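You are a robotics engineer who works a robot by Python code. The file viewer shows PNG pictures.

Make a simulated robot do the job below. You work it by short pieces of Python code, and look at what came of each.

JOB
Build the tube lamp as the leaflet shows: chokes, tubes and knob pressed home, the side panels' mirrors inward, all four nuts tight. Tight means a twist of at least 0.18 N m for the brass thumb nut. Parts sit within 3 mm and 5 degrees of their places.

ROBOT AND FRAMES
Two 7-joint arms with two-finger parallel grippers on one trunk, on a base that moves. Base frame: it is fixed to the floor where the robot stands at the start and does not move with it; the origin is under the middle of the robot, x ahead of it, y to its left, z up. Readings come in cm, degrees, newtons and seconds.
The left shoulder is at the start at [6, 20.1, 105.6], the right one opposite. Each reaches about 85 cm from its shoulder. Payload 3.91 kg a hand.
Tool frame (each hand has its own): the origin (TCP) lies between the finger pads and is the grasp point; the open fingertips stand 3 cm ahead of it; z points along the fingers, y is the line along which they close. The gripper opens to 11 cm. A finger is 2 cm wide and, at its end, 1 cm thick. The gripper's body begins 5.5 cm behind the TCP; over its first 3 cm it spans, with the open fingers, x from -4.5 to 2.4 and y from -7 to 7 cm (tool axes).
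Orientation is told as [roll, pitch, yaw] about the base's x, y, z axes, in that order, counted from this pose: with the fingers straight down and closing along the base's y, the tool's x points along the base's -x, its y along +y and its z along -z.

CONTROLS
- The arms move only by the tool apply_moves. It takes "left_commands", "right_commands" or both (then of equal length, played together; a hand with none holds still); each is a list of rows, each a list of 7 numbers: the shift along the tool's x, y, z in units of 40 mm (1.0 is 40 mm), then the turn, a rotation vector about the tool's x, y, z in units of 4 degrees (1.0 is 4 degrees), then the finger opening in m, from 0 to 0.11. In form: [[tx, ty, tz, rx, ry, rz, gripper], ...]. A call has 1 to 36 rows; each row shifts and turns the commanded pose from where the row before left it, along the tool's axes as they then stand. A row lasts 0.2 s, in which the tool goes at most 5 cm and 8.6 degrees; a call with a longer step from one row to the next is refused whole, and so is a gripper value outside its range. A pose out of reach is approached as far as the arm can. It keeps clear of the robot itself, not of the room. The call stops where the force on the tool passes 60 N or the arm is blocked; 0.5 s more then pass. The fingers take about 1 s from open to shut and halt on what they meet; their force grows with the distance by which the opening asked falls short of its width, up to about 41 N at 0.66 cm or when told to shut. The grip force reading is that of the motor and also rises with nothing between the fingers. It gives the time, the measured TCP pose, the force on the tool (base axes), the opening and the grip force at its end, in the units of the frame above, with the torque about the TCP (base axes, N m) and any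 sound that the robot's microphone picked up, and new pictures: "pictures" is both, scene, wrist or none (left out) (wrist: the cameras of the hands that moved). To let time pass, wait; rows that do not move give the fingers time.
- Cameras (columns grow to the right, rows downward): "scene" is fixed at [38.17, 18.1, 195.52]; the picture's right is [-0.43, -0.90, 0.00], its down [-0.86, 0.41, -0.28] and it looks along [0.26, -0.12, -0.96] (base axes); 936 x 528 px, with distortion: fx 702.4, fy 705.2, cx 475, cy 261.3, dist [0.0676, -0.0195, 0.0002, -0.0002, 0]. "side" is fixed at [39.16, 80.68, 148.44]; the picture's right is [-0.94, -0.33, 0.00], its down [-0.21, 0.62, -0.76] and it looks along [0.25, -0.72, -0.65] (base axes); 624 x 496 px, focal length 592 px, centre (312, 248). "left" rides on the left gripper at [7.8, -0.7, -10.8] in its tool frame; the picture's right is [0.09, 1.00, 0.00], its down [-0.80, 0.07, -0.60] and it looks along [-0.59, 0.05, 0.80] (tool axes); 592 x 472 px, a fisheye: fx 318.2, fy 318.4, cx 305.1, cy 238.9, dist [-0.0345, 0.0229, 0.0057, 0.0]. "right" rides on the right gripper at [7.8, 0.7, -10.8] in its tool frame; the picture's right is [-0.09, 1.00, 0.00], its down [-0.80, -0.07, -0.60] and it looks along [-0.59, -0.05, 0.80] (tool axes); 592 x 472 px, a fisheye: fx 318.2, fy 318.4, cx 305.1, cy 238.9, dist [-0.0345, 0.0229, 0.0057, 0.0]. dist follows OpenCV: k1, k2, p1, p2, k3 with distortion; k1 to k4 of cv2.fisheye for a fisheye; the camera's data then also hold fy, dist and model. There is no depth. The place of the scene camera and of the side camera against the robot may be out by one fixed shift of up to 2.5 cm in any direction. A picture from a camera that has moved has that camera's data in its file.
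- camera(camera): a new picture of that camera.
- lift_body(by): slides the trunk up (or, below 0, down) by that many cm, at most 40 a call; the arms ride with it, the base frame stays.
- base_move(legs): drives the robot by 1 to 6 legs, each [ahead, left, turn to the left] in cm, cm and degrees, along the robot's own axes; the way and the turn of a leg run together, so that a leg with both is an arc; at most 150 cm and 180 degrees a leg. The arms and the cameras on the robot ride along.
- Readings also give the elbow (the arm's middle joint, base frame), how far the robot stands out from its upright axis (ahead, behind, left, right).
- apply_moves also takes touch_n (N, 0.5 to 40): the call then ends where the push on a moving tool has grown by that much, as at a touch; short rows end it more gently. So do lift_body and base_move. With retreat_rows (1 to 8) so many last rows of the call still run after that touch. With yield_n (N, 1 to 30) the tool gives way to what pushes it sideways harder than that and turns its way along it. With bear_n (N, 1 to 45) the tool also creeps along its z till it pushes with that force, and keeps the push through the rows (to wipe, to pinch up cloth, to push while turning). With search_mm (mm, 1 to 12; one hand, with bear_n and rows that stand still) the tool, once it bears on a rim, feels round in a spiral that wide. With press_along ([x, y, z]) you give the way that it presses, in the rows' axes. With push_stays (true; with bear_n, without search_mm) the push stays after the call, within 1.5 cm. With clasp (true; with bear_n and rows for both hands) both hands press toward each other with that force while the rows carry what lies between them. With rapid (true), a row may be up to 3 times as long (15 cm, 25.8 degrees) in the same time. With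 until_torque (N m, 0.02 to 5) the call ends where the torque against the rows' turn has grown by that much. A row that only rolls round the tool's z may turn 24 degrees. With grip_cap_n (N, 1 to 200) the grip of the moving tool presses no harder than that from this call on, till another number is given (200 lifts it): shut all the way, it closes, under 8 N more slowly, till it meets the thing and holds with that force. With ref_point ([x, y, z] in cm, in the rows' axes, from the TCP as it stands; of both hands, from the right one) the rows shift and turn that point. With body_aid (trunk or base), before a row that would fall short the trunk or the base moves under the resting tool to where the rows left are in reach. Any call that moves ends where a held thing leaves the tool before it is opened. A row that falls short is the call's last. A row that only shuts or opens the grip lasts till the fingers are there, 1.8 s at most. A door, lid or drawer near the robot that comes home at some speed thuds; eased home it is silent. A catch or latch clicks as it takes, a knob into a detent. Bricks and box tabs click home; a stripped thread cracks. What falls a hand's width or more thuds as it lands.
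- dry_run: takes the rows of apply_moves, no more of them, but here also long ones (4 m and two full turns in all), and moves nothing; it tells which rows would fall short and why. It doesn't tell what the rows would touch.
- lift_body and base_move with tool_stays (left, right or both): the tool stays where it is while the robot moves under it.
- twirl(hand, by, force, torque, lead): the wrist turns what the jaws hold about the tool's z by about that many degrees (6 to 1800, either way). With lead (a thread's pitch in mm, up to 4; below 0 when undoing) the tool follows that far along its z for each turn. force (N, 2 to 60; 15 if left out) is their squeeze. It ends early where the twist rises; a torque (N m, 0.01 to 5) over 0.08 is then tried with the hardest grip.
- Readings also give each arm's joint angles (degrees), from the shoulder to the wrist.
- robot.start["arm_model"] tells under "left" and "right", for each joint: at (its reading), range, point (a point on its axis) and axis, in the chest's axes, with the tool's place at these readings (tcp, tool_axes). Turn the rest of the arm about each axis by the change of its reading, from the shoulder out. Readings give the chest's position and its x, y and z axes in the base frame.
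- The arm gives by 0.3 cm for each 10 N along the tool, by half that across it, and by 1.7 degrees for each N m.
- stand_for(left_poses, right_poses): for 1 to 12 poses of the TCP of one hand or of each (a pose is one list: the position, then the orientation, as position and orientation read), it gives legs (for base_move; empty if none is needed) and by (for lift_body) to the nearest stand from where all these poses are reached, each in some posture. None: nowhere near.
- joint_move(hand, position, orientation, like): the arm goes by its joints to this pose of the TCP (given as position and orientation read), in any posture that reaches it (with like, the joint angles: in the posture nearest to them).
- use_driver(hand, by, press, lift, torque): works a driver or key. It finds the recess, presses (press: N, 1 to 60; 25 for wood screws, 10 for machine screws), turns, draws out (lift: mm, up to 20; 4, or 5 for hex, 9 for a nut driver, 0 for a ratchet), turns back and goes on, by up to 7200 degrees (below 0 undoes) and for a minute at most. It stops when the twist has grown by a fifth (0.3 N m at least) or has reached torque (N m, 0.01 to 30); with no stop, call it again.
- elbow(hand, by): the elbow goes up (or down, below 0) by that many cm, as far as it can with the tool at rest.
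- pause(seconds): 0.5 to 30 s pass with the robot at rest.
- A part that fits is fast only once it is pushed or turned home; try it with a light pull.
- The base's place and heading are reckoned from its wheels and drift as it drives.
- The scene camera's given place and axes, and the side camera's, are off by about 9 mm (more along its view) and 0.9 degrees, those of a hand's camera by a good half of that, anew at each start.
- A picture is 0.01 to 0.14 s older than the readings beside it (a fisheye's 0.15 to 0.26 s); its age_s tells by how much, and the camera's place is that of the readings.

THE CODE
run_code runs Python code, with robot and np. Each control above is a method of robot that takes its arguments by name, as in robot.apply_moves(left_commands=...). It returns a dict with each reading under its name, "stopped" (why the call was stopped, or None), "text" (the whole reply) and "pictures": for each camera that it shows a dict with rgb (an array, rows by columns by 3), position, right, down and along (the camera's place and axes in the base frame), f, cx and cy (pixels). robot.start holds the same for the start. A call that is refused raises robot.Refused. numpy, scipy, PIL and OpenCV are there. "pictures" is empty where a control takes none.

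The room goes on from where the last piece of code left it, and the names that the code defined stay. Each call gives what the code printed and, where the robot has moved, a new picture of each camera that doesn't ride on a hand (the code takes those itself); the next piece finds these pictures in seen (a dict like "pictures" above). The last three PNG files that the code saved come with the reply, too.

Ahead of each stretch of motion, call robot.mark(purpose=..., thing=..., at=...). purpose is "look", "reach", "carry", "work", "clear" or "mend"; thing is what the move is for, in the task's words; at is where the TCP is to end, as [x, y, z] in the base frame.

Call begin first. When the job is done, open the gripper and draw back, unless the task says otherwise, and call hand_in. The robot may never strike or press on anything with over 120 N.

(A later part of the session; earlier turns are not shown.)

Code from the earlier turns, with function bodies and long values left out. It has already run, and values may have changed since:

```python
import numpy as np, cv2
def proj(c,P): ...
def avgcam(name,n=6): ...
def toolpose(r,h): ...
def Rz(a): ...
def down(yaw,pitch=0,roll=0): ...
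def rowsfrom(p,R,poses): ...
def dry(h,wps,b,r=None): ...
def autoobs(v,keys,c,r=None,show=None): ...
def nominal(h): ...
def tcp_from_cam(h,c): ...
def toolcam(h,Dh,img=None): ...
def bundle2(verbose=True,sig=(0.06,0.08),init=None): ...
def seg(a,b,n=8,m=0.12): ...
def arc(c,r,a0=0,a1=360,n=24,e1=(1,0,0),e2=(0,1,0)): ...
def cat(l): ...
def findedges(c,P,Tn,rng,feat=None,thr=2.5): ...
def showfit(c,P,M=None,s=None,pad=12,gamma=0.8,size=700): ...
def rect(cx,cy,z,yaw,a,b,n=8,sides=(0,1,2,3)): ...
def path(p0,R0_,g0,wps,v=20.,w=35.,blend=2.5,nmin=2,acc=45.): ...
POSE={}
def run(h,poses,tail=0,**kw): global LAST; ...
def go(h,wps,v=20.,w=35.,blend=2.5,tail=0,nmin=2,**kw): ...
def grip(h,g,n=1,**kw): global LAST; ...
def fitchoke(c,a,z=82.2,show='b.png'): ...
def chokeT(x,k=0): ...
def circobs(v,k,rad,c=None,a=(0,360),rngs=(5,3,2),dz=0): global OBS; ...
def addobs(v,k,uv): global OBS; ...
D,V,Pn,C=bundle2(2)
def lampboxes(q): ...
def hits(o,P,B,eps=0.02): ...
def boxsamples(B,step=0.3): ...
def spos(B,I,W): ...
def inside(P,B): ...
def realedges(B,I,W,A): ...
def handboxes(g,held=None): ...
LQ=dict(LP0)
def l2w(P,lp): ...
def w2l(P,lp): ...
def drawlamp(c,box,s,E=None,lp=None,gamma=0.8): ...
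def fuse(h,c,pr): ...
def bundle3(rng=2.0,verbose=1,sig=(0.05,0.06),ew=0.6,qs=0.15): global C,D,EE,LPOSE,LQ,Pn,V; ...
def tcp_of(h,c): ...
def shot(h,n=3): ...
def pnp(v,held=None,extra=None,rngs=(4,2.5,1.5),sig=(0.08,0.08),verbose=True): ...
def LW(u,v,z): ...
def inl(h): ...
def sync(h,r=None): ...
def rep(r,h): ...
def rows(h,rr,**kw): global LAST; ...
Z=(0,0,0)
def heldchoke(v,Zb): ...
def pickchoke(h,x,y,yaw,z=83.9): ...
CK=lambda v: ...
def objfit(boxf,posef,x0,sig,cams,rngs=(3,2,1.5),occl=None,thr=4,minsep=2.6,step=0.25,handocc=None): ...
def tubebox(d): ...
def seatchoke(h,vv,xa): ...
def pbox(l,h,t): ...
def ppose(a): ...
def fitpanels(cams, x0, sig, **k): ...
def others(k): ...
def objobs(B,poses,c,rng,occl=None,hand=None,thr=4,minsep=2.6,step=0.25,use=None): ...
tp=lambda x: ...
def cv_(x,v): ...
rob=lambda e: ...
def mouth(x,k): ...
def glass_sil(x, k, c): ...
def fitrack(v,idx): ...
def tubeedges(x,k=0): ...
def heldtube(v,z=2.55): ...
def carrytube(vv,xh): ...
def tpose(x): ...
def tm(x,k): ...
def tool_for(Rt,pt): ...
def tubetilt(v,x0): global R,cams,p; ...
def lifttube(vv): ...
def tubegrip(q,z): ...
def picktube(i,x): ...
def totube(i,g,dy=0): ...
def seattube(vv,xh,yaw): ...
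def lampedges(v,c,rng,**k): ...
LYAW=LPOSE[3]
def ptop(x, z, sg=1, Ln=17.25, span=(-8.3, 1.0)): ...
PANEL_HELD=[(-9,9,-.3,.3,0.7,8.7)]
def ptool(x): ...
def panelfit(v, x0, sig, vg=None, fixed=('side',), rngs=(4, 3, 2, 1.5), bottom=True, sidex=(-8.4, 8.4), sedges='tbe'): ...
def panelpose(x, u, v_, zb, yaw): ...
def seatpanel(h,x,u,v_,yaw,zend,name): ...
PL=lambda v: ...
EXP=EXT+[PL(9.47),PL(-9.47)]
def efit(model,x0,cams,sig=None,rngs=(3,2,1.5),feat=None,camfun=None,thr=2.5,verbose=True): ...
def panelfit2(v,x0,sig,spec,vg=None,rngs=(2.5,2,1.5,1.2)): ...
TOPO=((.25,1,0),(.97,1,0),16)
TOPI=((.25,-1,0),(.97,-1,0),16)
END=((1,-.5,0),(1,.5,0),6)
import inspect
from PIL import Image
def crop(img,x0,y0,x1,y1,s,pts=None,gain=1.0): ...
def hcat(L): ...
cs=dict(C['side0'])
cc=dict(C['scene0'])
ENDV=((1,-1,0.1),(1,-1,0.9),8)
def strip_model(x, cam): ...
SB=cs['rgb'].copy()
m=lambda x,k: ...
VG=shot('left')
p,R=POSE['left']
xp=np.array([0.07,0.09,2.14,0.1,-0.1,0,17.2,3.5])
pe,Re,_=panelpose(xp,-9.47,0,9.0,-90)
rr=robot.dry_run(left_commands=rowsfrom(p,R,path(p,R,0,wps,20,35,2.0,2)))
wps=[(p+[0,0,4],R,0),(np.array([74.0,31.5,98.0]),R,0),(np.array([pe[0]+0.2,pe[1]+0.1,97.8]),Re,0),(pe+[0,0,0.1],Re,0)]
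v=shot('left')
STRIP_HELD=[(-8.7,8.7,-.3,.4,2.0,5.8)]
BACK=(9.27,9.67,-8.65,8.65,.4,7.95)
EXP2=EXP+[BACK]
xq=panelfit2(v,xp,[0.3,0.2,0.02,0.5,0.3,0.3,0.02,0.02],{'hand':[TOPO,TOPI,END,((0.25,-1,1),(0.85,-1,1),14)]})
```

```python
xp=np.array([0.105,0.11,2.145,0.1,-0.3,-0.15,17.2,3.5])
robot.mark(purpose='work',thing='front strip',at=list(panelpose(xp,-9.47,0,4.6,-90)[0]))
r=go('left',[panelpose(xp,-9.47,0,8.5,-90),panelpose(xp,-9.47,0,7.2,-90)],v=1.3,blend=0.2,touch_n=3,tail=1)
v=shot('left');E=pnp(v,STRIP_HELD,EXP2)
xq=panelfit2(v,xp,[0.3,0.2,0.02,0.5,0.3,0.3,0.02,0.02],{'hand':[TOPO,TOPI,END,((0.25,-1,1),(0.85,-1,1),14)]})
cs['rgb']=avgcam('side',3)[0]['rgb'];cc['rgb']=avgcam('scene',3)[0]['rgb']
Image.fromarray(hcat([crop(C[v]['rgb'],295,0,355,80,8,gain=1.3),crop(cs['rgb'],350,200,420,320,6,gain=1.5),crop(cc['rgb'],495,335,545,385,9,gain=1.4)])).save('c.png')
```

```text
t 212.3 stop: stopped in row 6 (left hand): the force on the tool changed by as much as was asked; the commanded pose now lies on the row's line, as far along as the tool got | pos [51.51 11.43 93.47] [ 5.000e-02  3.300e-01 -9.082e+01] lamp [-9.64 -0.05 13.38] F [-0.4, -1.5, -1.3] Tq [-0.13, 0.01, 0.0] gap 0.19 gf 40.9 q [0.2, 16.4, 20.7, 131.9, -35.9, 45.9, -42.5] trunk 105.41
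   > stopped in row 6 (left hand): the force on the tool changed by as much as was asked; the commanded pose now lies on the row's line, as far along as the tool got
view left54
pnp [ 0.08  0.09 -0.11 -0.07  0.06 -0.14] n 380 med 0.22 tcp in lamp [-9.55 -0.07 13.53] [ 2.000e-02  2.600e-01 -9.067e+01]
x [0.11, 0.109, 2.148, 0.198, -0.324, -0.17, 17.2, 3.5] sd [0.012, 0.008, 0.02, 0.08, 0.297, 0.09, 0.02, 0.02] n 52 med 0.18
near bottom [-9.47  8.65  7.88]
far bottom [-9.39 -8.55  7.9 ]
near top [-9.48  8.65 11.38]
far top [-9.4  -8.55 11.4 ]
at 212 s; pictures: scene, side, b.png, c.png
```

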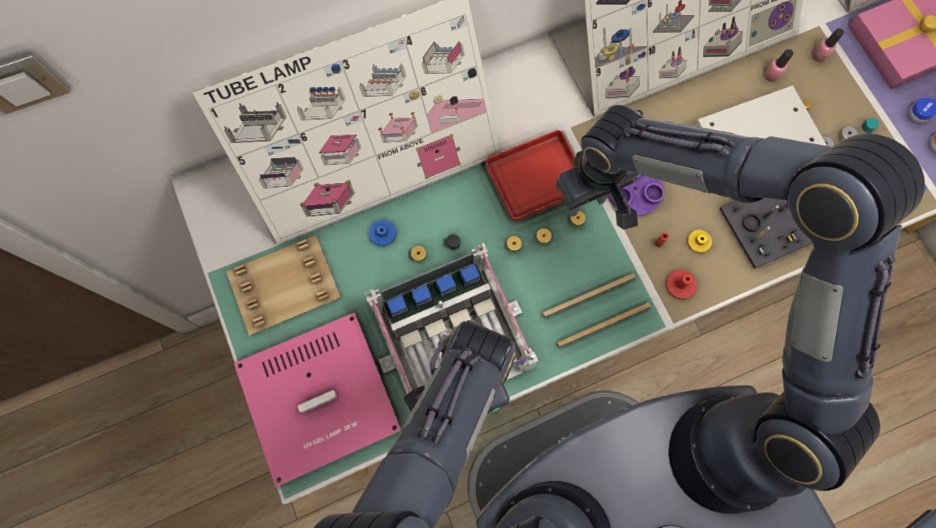

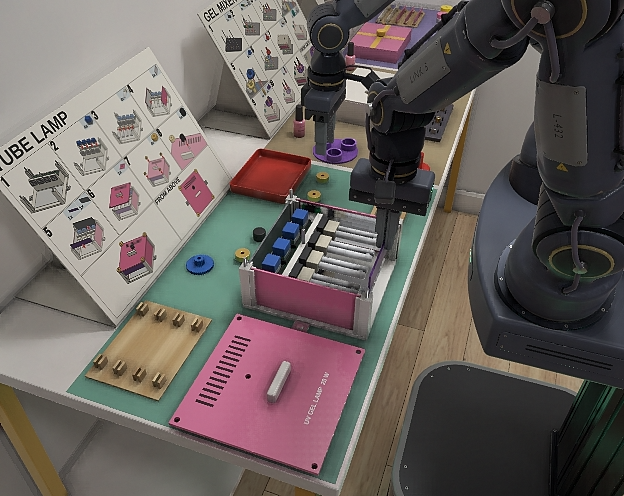

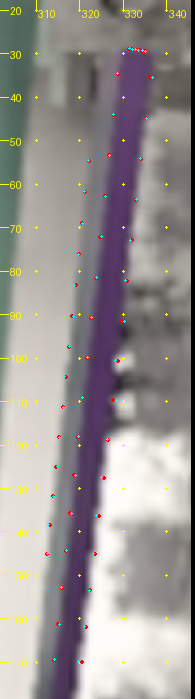

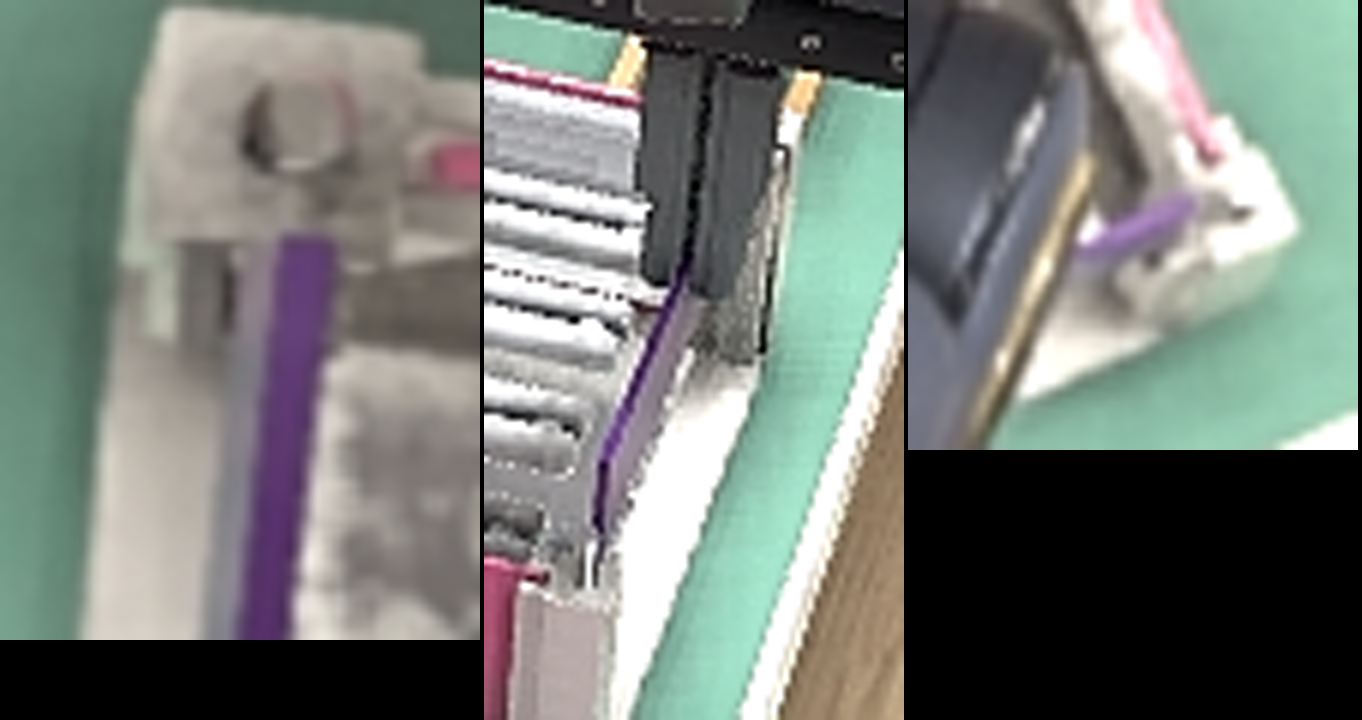

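```python
xp=xq.copy()
r=go('left',[panelpose(xp,-9.47,-0.04,7.3,-90),panelpose(xp,-9.47,-0.04,5.2,-90)],v=2.0,blend=0.2,touch_n=6)
if not r['stopped']:
    r=go('left',[panelpose(xp,-9.47,-0.04,4.0,-90)],v=1.2,touch_n=5,tail=1)
v=shot('left');E=pnp(v,STRIP_HELD,EXP2)
xq=panelfit2(v,xp,[0.3,0.2,0.02,0.5,0.3,0.3,0.02,0.02],{'hand':[TOPO,TOPI,END,((0.25,-1,1),(0.85,-1,1),14)]})
cs['rgb']=avgcam('side',3)[0]['rgb'];cc['rgb']=avgcam('scene',3)[0]['rgb']
Image.fromarray(hcat([crop(C[v]['rgb'],285,0,365,80,7,gain=1.3),crop(cs['rgb'],350,200,420,320,6,gain=1.5),crop(cc['rgb'],495,335,545,385,8,gain=1.4)])).save('c.png')
```

```text
t 214.2 stop: None | pos [51.41 11.35 90.81] [  0.15   0.41 -91.19] lamp [-9.74 -0.14 10.73] F [1.1, 0.8, 0.3] Tq [0.0, -0.05, 0.07] gap 0.19 gf 40.6 q [-0.7, 21.1, 17.9, 133.5, -41.8, 40.9, -37.9] trunk 105.41
t 215.6 stop: stopped in row 5 (left hand): the force on the tool changed by as much as was asked; the commanded pose now lies on the row's line, as far along as the tool got | pos [51.53 11.36 90.19] [ -0.4    0.58 -91.14] lamp [-9.62 -0.12 10.1 ] F [-0.3, -0.4, 0.1] Tq [0.02, -0.01, -0.02] gap 0.19 gf 41.0 q [-1.0, 22.6, 17.3, 133.3, -42.8, 40.5, -37.1] trunk 105.41
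   > stopped in row 5 (left hand): the force on the tool changed by as much as was asked; the commanded pose now lies on the row's line, as far along as the tool got
view left55
pnp [ 0.05  0.02 -0.13 -0.17 -0.02 -0.06] n 316 med 0.34 tcp in lamp [-9.57 -0.09 10.24] [ -0.44   0.4  -91.1 ]
x [0.139, 0.12, 2.152, 0.137, -0.391, -0.138, 17.2, 3.5] sd [0.012, 0.008, 0.02, 0.078, 0.297, 0.088, 0.02, 0.02] n 52 med 0.18
near bottom [-9.47  8.66  4.59]
far bottom [-9.5  -8.54  4.58]
near top [-9.45  8.66  8.09]
far top [-9.49 -8.54  8.08]
at 216 s; pictures: scene, side, b.png, c.png
```

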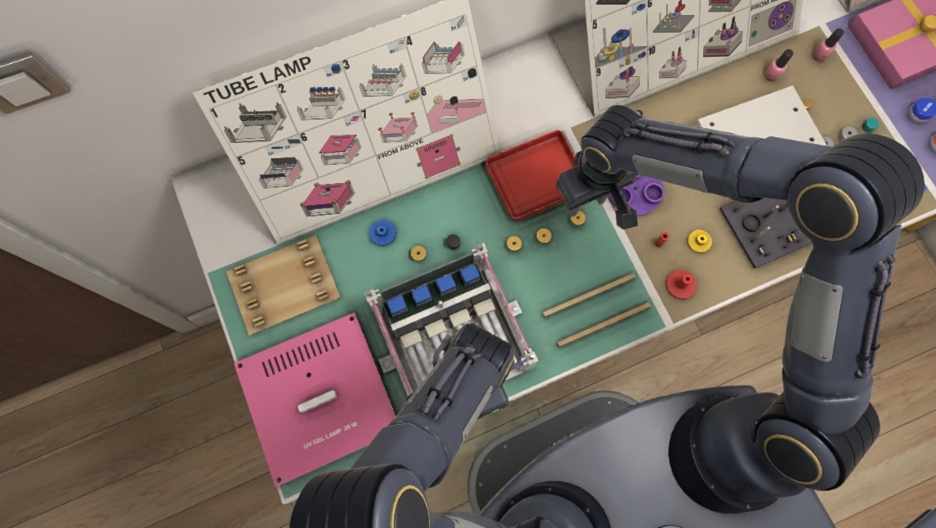

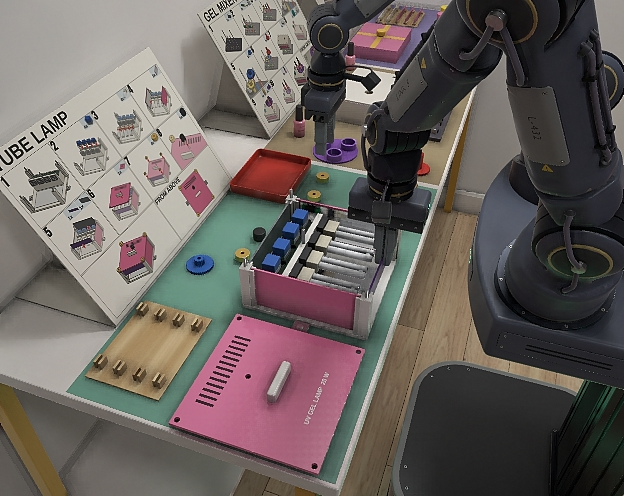

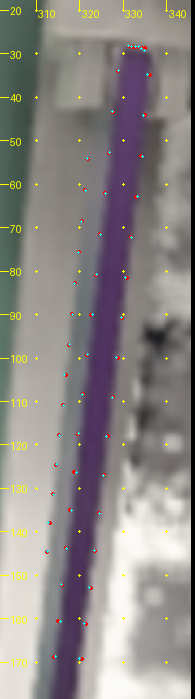

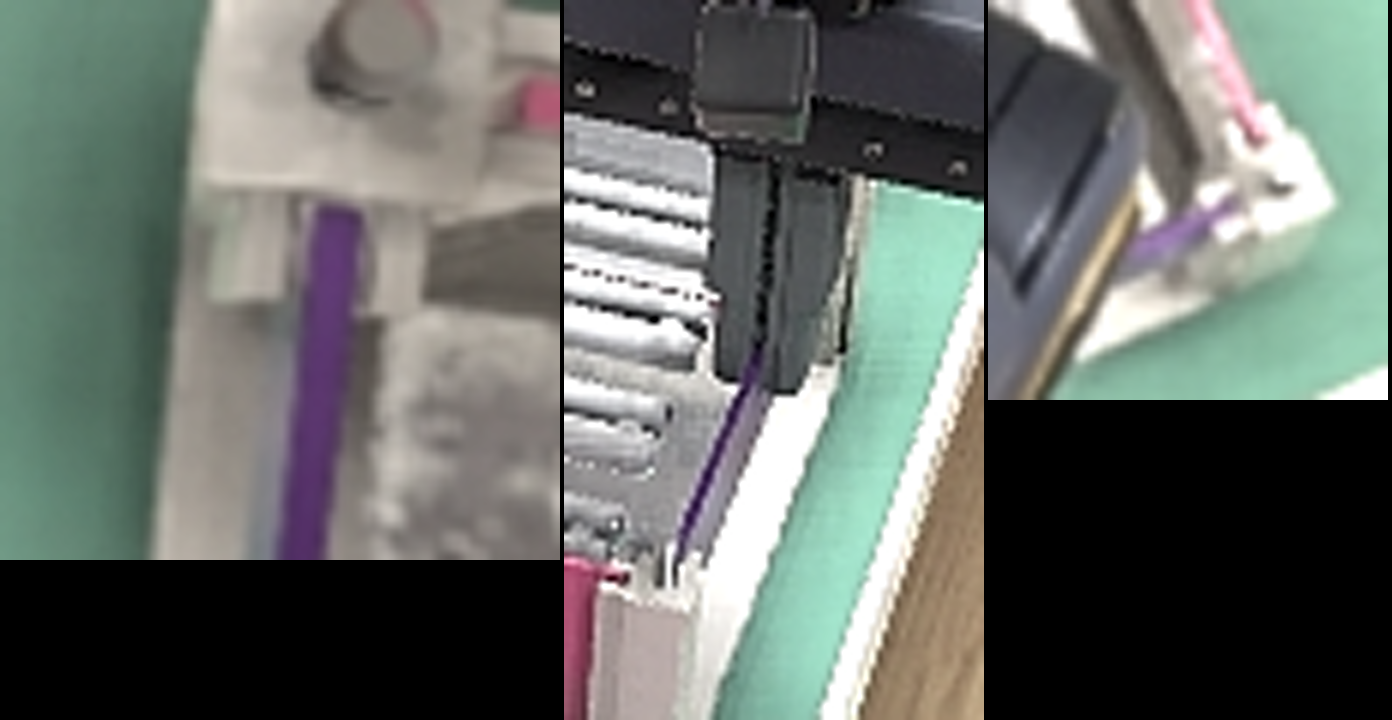

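```python
print({k:round(float(x),2) for k,x in LQ.items()})
p,R=POSE['left']
robot.mark(purpose='clear',thing='front strip',at=[p[0],p[1],93.5])
r=grip('left',0.8)
tgt=LW(LQ['us']-0.07,-2.09,11.9)
robot.mark(purpose='mend',thing='choke',at=list(tgt))
yw=LYAW-90
r=go('left',[(p+[0,0,2.3],R,0.8),(LW(-7.5,-0.6,14.0),yw,1.6),(LW(4.5,-2.09,13.8),yw,2.55),(tgt,yw,2.55)],v=15,blend=1.5,tail=2)
v=shot('left');FRONT=(-9.67,-9.27,-8.65,8.65,4.5,8.05);EXP3=EXP2+[FRONT]
E=pnp(v,None,EXP3)
Image.fromarray(C[v]['rgb'].astype(np.uint8)).resize((1184,944)).save('a.png')
```

```text
{'B': 10.26, 'zb': 0.46, 'a1': 3.21, 'a2': 4.19, 'b': 8.34, 'zw': 6.99, 'u2': 8.6, 'zk': 4.77, 'pu': 8.5, 'pb': 8.15, 'zp': 4.97, 'us': 6.69, 'ia': 2.32, 'ib': 2.72, 't': 0.28, 'zr': 5.61, 'pitch': 4.2, 's1': 2.02, 'sw': 1.51, 'zs1': 4.52, 'zs2': 6.96, 'pc': 9.47, 'pw': 0.78, 'zt': 8.21, 'sl': 0.24, 'ft': 0.3, 'fl': 0.7, 'zf': 8.03, 'tb': 12.46, 'tw': 1.17, 'tz': 0.18}
t 216.6 stop: None | pos [51.57 11.35 90.22] [ -0.48   0.57 -91.14] lamp [-9.58 -0.14 10.13] F [0.2, 0.2, 0.1] Tq [0.01, 0.01, 0.01] gap 0.74 gf 0.0 q [-0.9, 22.6, 17.3, 133.1, -42.7, 40.6, -37.2] trunk 105.41
t 218.9 stop: None | pos [67.72  9.12 91.97] [  0.2   -0.25 -90.89] lamp [ 6.61 -2.05 11.88] F [-0.5, -0.1, -0.3] Tq [-0.02, 0.01, 0.0] gap 2.53 gf 0.1 q [-0.4, 38.4, 17.7, 99.7, -37.7, 54.9, -50.9] trunk 105.42
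view left56
pnp [ 0.09  0.04 -0.07 -0.1  -0.17 -0.13] n 326 med 0.39 tcp in lamp [ 6.66 -2.06 11.98] [-1.000e-02 -3.700e-01 -9.089e+01]
at 219 s; pictures: scene, side, a.png
```

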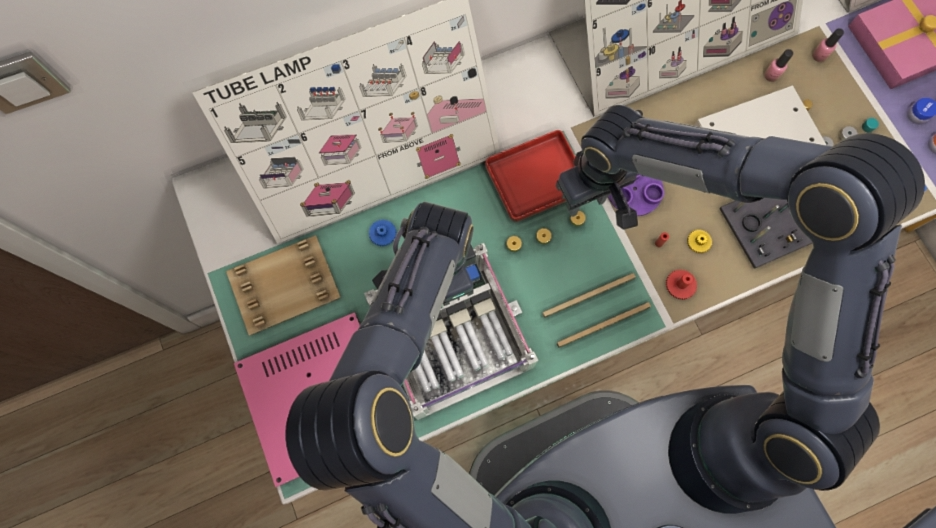

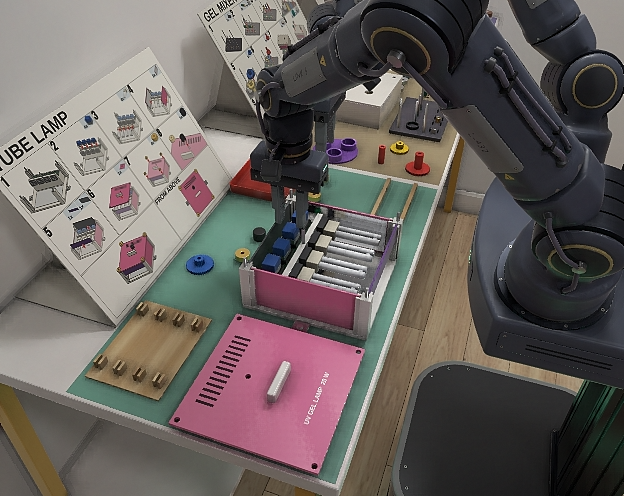

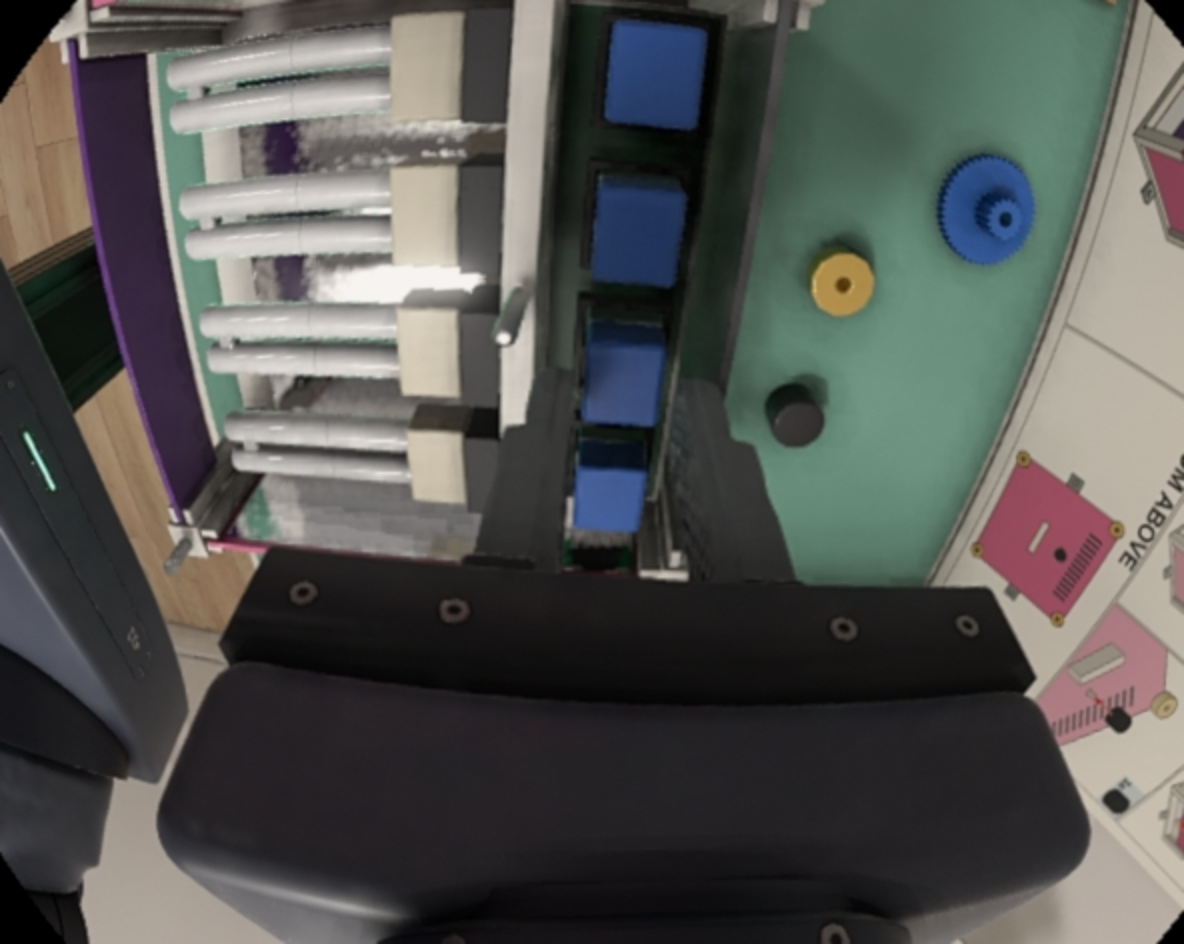

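```python
def ctop(x):
    # lamp coords u,v,z,yaw
    P,T_=rect(*LW(x[0],x[1],x[2]),LYAW+x[3],2.18,2.58)
    return P,T_
def fitck(cams,vv,z=7.3,sig=(.2,.2,.3,2)):
    m=lambda x,k:ctop(x)
    return efit(m,[6.69,vv,z,0],cams,sig=sig,rngs=(2.5,2,1.5),thr=2)
csb=dict(C['side0']);csb['rgb']=SB
print('before release (left50 + left47 + side)')
for vv in (6.3,2.1,-2.1,-6.3): fitck({'a':C['left47'],'s':csb},vv)
print('after (left53+left56)')
for vv in (6.3,2.1,-2.1,-6.3): x_,M=fitck({'a':C['left53'],'b':C['left56']},vv)
pts=np.vstack([ctop([6.69,vv,7.3,0])[0] for vv in(6.3,2.1,-2.1,-6.3)])
Image.fromarray(hcat([crop(C['left56']['rgb'],260,0,380,280,4,proj(C['left56'],pts),gain=1.6),crop(C['left53']['rgb'],455,90,570,285,5,proj(C['left53'],pts),gain=1.6)])).save('a.png')
```

```text
before release (left50 + left47 + side)
x [6.748, 6.35, 7.722, -0.755] sd [0.007, 0.01, 0.019, 0.557] n 64 med 0.37
x [6.706, 2.06, 7.623, 0.836] sd [0.007, 0.013, 0.02, 0.626] n 63 med 0.26
x [6.776, -2.193, 7.547, -0.65] sd [0.007, 0.016, 0.024, 0.551] n 64 med 0.36
x [6.722, -6.342, 7.626, -2.285] sd [0.011, 0.023, 0.027, 0.731] n 56 med 0.25
after (left53+left56)
x [6.712, 6.303, 7.69, 0.348] sd [0.004, 0.004, 0.011, 0.303] n 64 med 0.25
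x [6.71, 2.105, 7.675, -0.401] sd [0.005, 0.006, 0.011, 0.329] n 64 med 0.25
x [6.683, -2.34, 7.367, 0.7] sd [0.008, 0.012, 0.019, 0.454] n 54 med 0.19
x [6.716, -6.291, 7.663, -0.199] sd [0.006, 0.014, 0.013, 0.481] n 64 med 0.32
at 219 s; pictures: a.png
```

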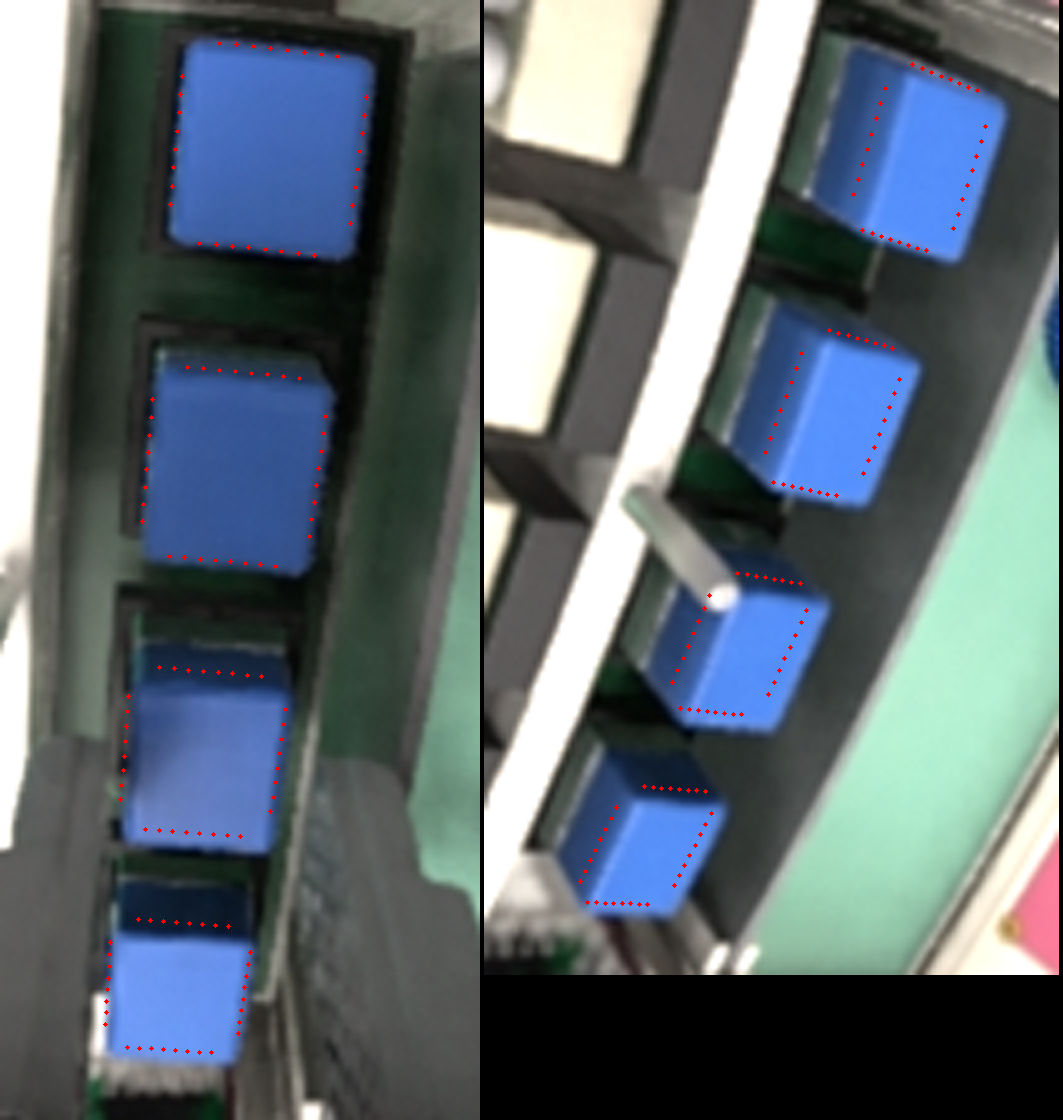

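```python
for vv in (6.3,2.1,-2.1,-6.3): x_,M=fitck({'a':C['left53'],'b':C['left56']},vv,z=7.75)
print('left47+left50')
for vv in (6.3,2.1,-2.1): x_,M=fitck({'a':C['left47'],'b':C['left50']},vv,z=7.7,sig=(.2,.2,.02,2))
```

```text
x [6.712, 6.303, 7.692, 0.312] sd [0.004, 0.004, 0.011, 0.301] n 64 med 0.24
x [6.711, 2.105, 7.675, -0.275] sd [0.005, 0.006, 0.011, 0.332] n 64 med 0.26
x [6.613, -2.02, 7.915, 0.988] sd [0.006, 0.009, 0.013, 0.43] n 62 med 0.28
x [6.717, -6.294, 7.664, -0.43] sd [0.006, 0.013, 0.013, 0.471] n 64 med 0.33
left47+left50
x [6.747, 6.376, 7.74, 0.353] sd [0.006, 0.004, 0.019, 0.356] n 63 med 0.55
x [6.719, 2.117, 7.681, -0.009] sd [0.005, 0.009, 0.018, 0.365] n 60 med 0.38
x [6.777, -2.09, 7.668, -1.212] sd [0.006, 0.014, 0.018, 0.448] n 60 med 0.47
at 219 s; pictures: none, as the robot has not moved
```

```python
tg=LW(6.62,-2.07,9.85)
robot.mark(purpose='mend',thing='choke',at=list(tg))
r=go('left',[(tg,yw,2.55)],v=2.5,touch_n=3,tail=1)
if not r['stopped']:
    r=grip('left',0)
    v=shot('left');E=pnp(v,None,EXP3)
    Image.fromarray(crop(C[v]['rgb'],240,100,390,290,5,gain=1.5)).save('a.png')
```

```text
t 220.6 stop: None | pos [67.73  8.98 90.04] [ 1.000e-02  2.900e-01 -9.088e+01] lamp [ 6.62 -2.18  9.95] F [0.8, 0.0, 0.0] Tq [0.01, -0.01, 0.04] gap 2.53 gf 0.1 q [-0.8, 40.8, 16.3, 100.2, -39.4, 52.7, -49.5] trunk 105.41
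t 221.4 stop: None | pos [67.67  9.03 90.06] [ -0.14   0.25 -91.4 ] lamp [ 6.56 -2.14  9.97] F [0.6, 0.1, 0.3] Tq [0.0, -0.01, 0.0] gap 2.12 gf 40.9 q [-0.7, 40.8, 16.4, 100.1, -39.4, 52.8, -50.0] trunk 105.41
view left57
pnp [ 0.12 -0.11  0.05 -0.02 -0.23 -0.16] n 297 med 0.37 tcp in lamp [ 6.61 -2.08  9.87] [ -0.42   0.2  -91.4 ]
at 221 s; pictures: scene, side, a.png
```

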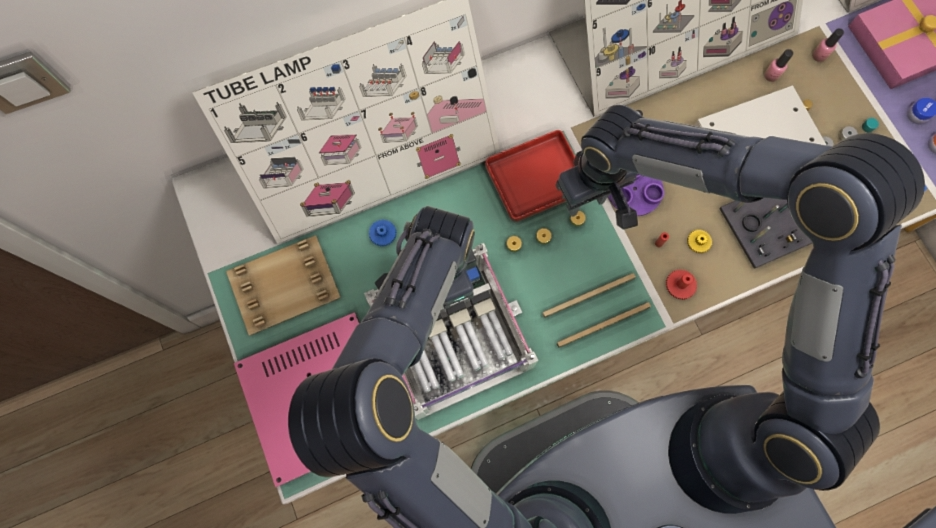

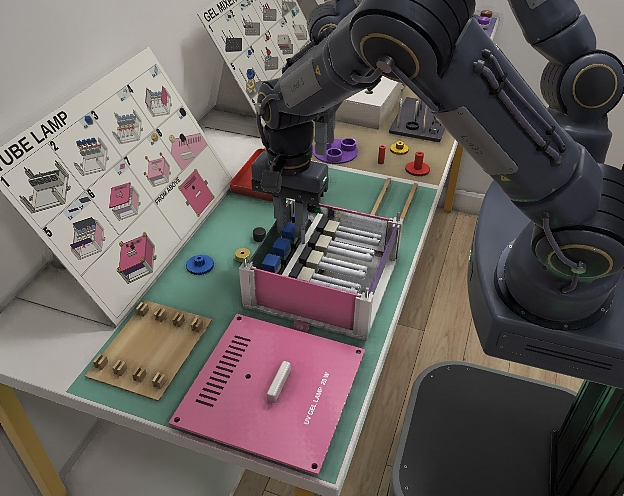

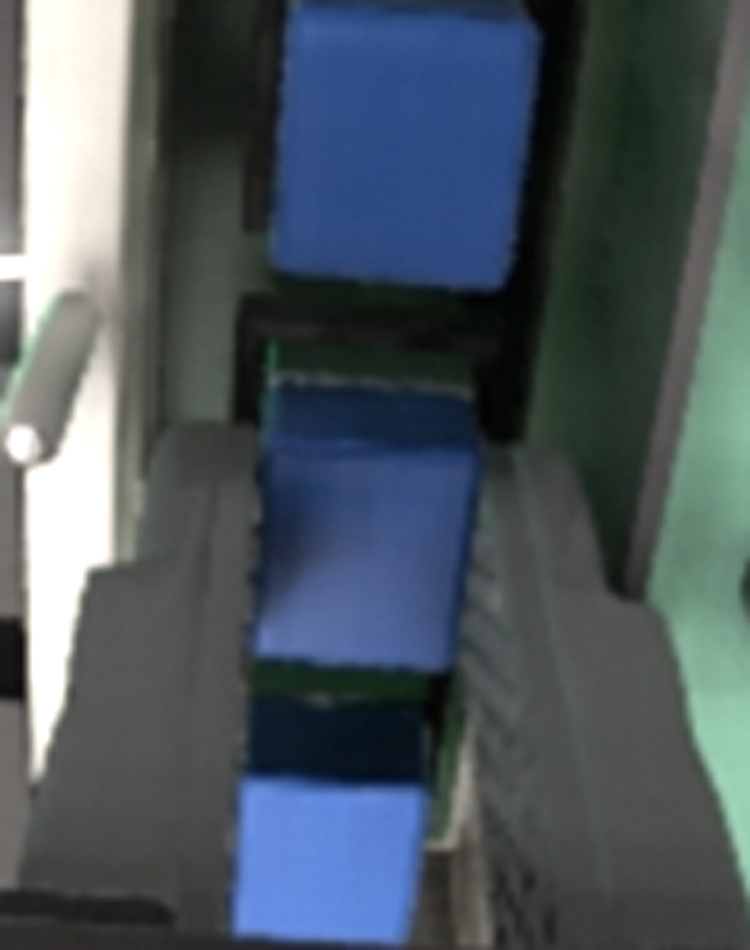

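```python
robot.mark(purpose='mend',thing='choke',at=list(LW(6.61,-2.08,9.65)))
r=rows('left',[(0,0,-0.22),(0,0,-0.22),Z])
r=rows('left',[(0,0,0.28)]*4+[Z,Z],touch_n=14)
```

```text
t 222.1 stop: None | pos [67.63  9.15 90.42] [ -0.18   0.29 -91.52] lamp [ 6.52 -2.01 10.33] F [-0.8, 0.0, -1.3] Tq [-0.03, 0.01, -0.02] gap 2.1 gf 40.6 q [-0.7, 40.3, 16.6, 100.1, -39.1, 53.3, -50.3] trunk 105.45
t 223.7 stop: stopped in row 5 (left hand): the force on the tool changed by as much as was asked; the commanded pose now lies on the row's line, as far along as the tool got | pos [67.7   9.   89.84] [ -0.23   0.3  -91.36] lamp [ 6.59 -2.17  9.76] F [-2.0, 0.2, 1.8] Tq [0.02, 0.03, 0.07] gap 2.1 gf 41.0 q [-0.7, 41.0, 16.3, 100.0, -39.4, 52.8, -50.1] trunk 105.45
   > heard: snap
   > stopped in row 5 (left hand): the force on the tool changed by as much as was asked; the commanded pose now lies on the row's line, as far along as the tool got
at 224 s; pictures: scene, side
```

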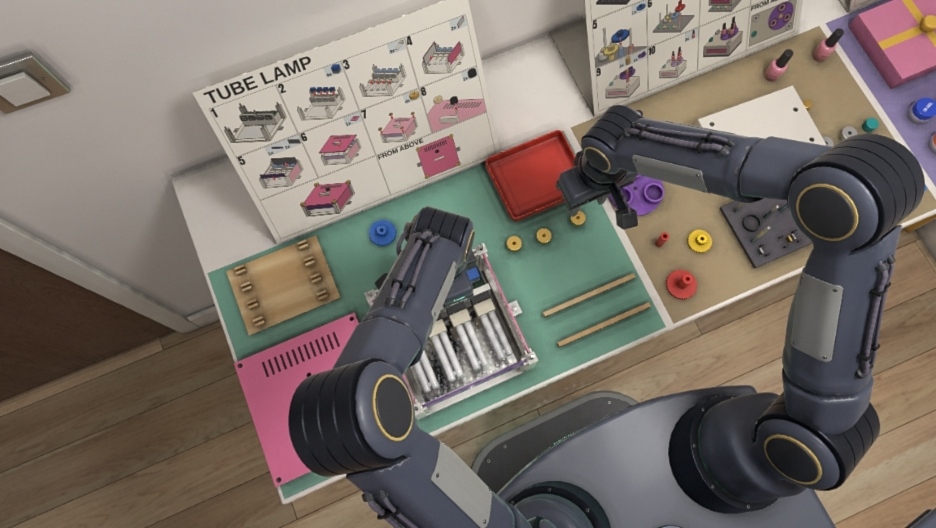

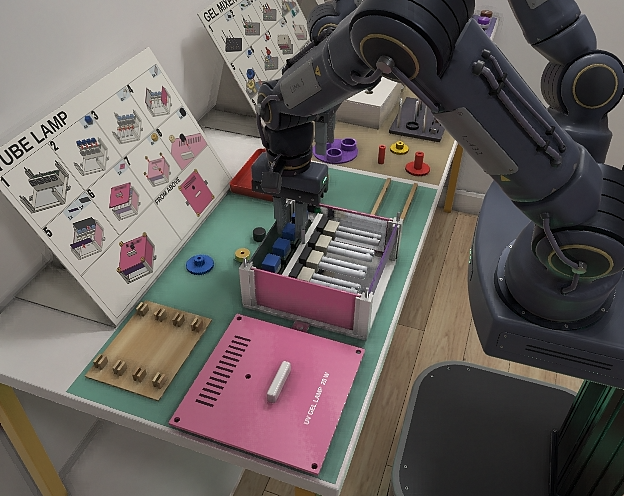

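```python
robot.mark(purpose='work',thing='choke',at=list(POSE['left'][0]+[0,0,0.2]))
r=rows('left',[(0,-0.02,-0.11),(0,-0.01,-0.11),Z,Z])
```

```text
t 224.5 stop: None | pos [67.69  9.01 89.85] [ -0.15   0.28 -91.37] lamp [ 6.59 -2.16  9.76] F [0.2, -1.5, -4.9] Tq [-0.03, 0.0, 0.0] gap 2.1 gf 40.6 q [-0.6, 40.8, 16.3, 100.3, -39.4, 52.6, -50.1] trunk 105.45
at 225 s; pictures: scene, side
```

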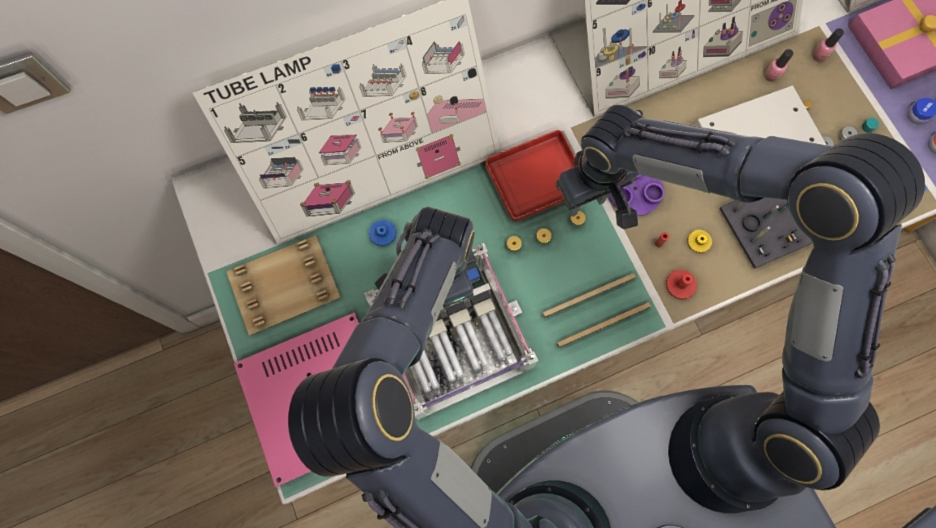

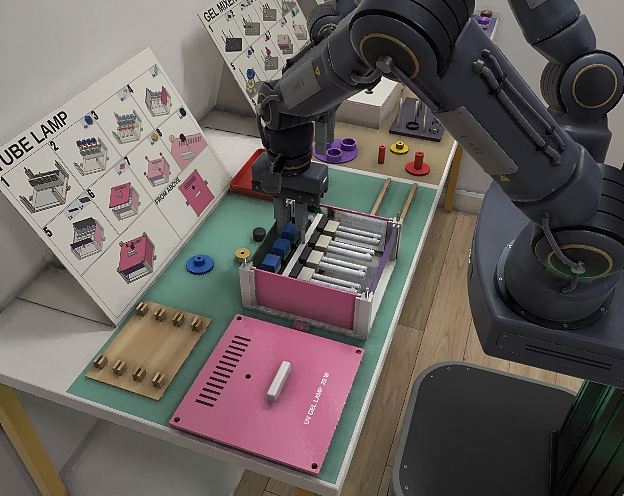

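```python
cs['rgb']=avgcam('side',4)[0]['rgb'];cc['rgb']=avgcam('scene',4)[0]['rgb']
print({k:np.round(x,2).tolist() for k,x in Pn.items()})
def boxpts(cx,cy,yaw,a,b,z0,z1):
    return np.array([np.array([cx,cy,z])+Rz(yaw)@np.array([sx*a/2,sy*b/2,0]) for sx in(-1,1) for sy in(-1,1) for z in(z0,z1)])
bp=boxpts(60.4,34.8,-1.2,1.2,6,81.47,83.1)
Image.fromarray(hcat([crop(cs['rgb'],255,350,305,415,9,proj(cs,bp),gain=1.1),crop(C['left51']['rgb'],45,100,115,215,6,proj(C['left51'],bp),gain=1.3),crop(cc['rgb'],290,380,345,425,8,proj(cc,bp))])).save('a.png')
```

```text
{'H1': [74.88, -44.19, 85.73], 'H2': [71.26, -58.47, 85.69], 'H3': [65.29, -57.93, 85.7], 'LC': [64.79, 34.68, 81.49], 'LFL': [70.76, 44.03, 81.48], 'LFR': [70.38, 25.07, 81.5], 'LNL': [51.82, 44.41, 81.51], 'LNR': [51.45, 25.47, 81.52], 'N1': [76.25, 10.58, 81.2], 'N2': [71.0, -4.99, 81.2], 'N3': [70.12, -10.23, 81.19], 'N4': [70.57, -17.02, 81.19], 'gear': [82.47, 14.66, 81.63], 'lidFR': [71.16, 24.25, 81.55], 'lidNR': [50.63, 24.59, 81.36], 'matFL': [88.22, 44.13, 79.85], 'matNL': [48.9, 44.95, 79.84], 'matNR': [47.66, -21.84, 79.84], 'pin': [64.85, 11.25, 89.84], 'rgear': [52.93, -27.66, 83.86], 'scrL': [61.33, 22.76, 80.59], 'scrR': [60.87, -0.12, 80.52], 'spacer': [60.89, -27.91, 83.77], 'ygear': [58.25, -34.28, 81.58]}
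at 225 s; pictures: a.png
```

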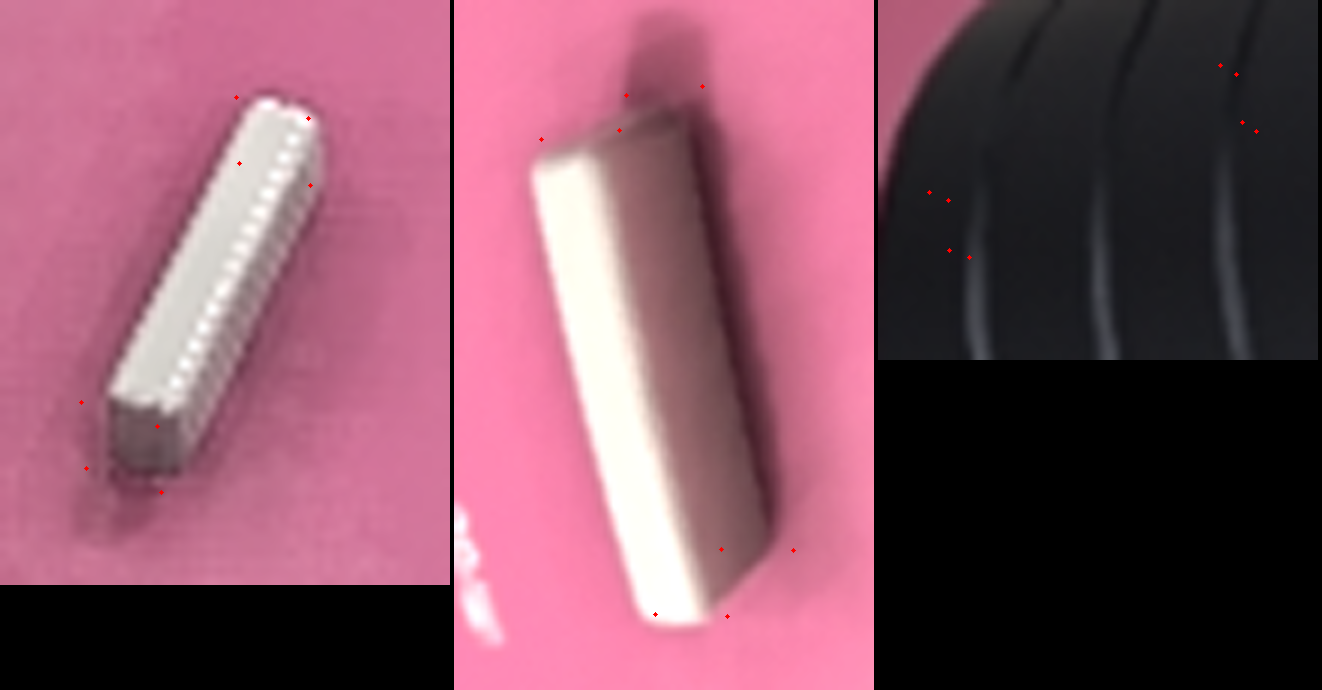

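```python
p,R=POSE['left']
robot.mark(purpose='clear',thing='choke',at=[p[0],p[1],94])
r=rows('left',[(0,0,0.15)])
r=grip('left',2.5)
p,R=POSE['left']
robot.mark(purpose='reach',thing='lid',at=[60.25,34.75,87.6])
r=go('left',[(p+[0,0,1.2],R,2.5)],v=4)
r=go('left',[(p+[0,0,4.0],R,2.5),(np.array([66.5,14,95]),-91.15,2.8),(np.array([61.3,26.5,94.3]),-91.15,3.0),(np.array([60.25,34.75,90.5]),-91.15,3.0),(np.array([60.25,34.75,87.6]),-91.15,3.0)],v=18,blend=2.0,tail=2)
v=shot('left')
Image.fromarray(C[v]['rgb'].astype(np.uint8)).resize((1184,944)).save('a.png')
cs['rgb']=avgcam('side',6)[0]['rgb'];cc['rgb']=avgcam('scene',6)[0]['rgb']
Image.fromarray(hcat([crop(SB,245,195,320,280,8,gain=1.4),crop(cs['rgb'],245,195,320,280,8,gain=1.4)])).save('b.png')
```

```text
t 224.9 stop: None | pos [67.69  9.   89.84] [ -0.14   0.3  -91.36] lamp [ 6.59 -2.17  9.76] F [-0.8, 0.1, -0.8] Tq [0.01, 0.0, 0.0] gap 2.1 gf 41.0 q [-0.7, 40.8, 16.3, 100.3, -39.5, 52.6, -50.0] trunk 105.46
t 225.8 stop: None | pos [67.71  9.1  89.94] [ -0.15   0.29 -91.36] lamp [ 6.6  -2.07  9.86] F [-0.3, 0.0, -0.6] Tq [0.03, 0.02, 0.02] gap 2.5 gf 0.1 q [-0.6, 40.8, 16.3, 100.2, -39.4, 52.7, -50.1] trunk 105.46
t 226.6 stop: None | pos [67.73  8.99 91.09] [ -0.22   0.29 -91.44] lamp [ 6.62 -2.18 11.01] F [0.4, 0.1, -0.5] Tq [0.03, -0.01, -0.01] gap 2.5 gf 0.1 q [-0.8, 39.6, 16.9, 99.8, -38.4, 54.3, -50.7] trunk 105.45
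t 229.5 stop: None | pos [60.15 34.8  87.61] [ 8.000e-02  4.000e-02 -9.098e+01] lamp [-1.47 23.48  7.53] F [0.7, 0.3, 0.3] Tq [0.03, -0.01, 0.0] gap 2.98 gf 0.0 q [33.4, 25.7, 9.8, 108.8, -34.5, 42.2, -90.9] trunk 105.4
view left58
at 230 s; pictures: scene, side, a.png, b.png
```

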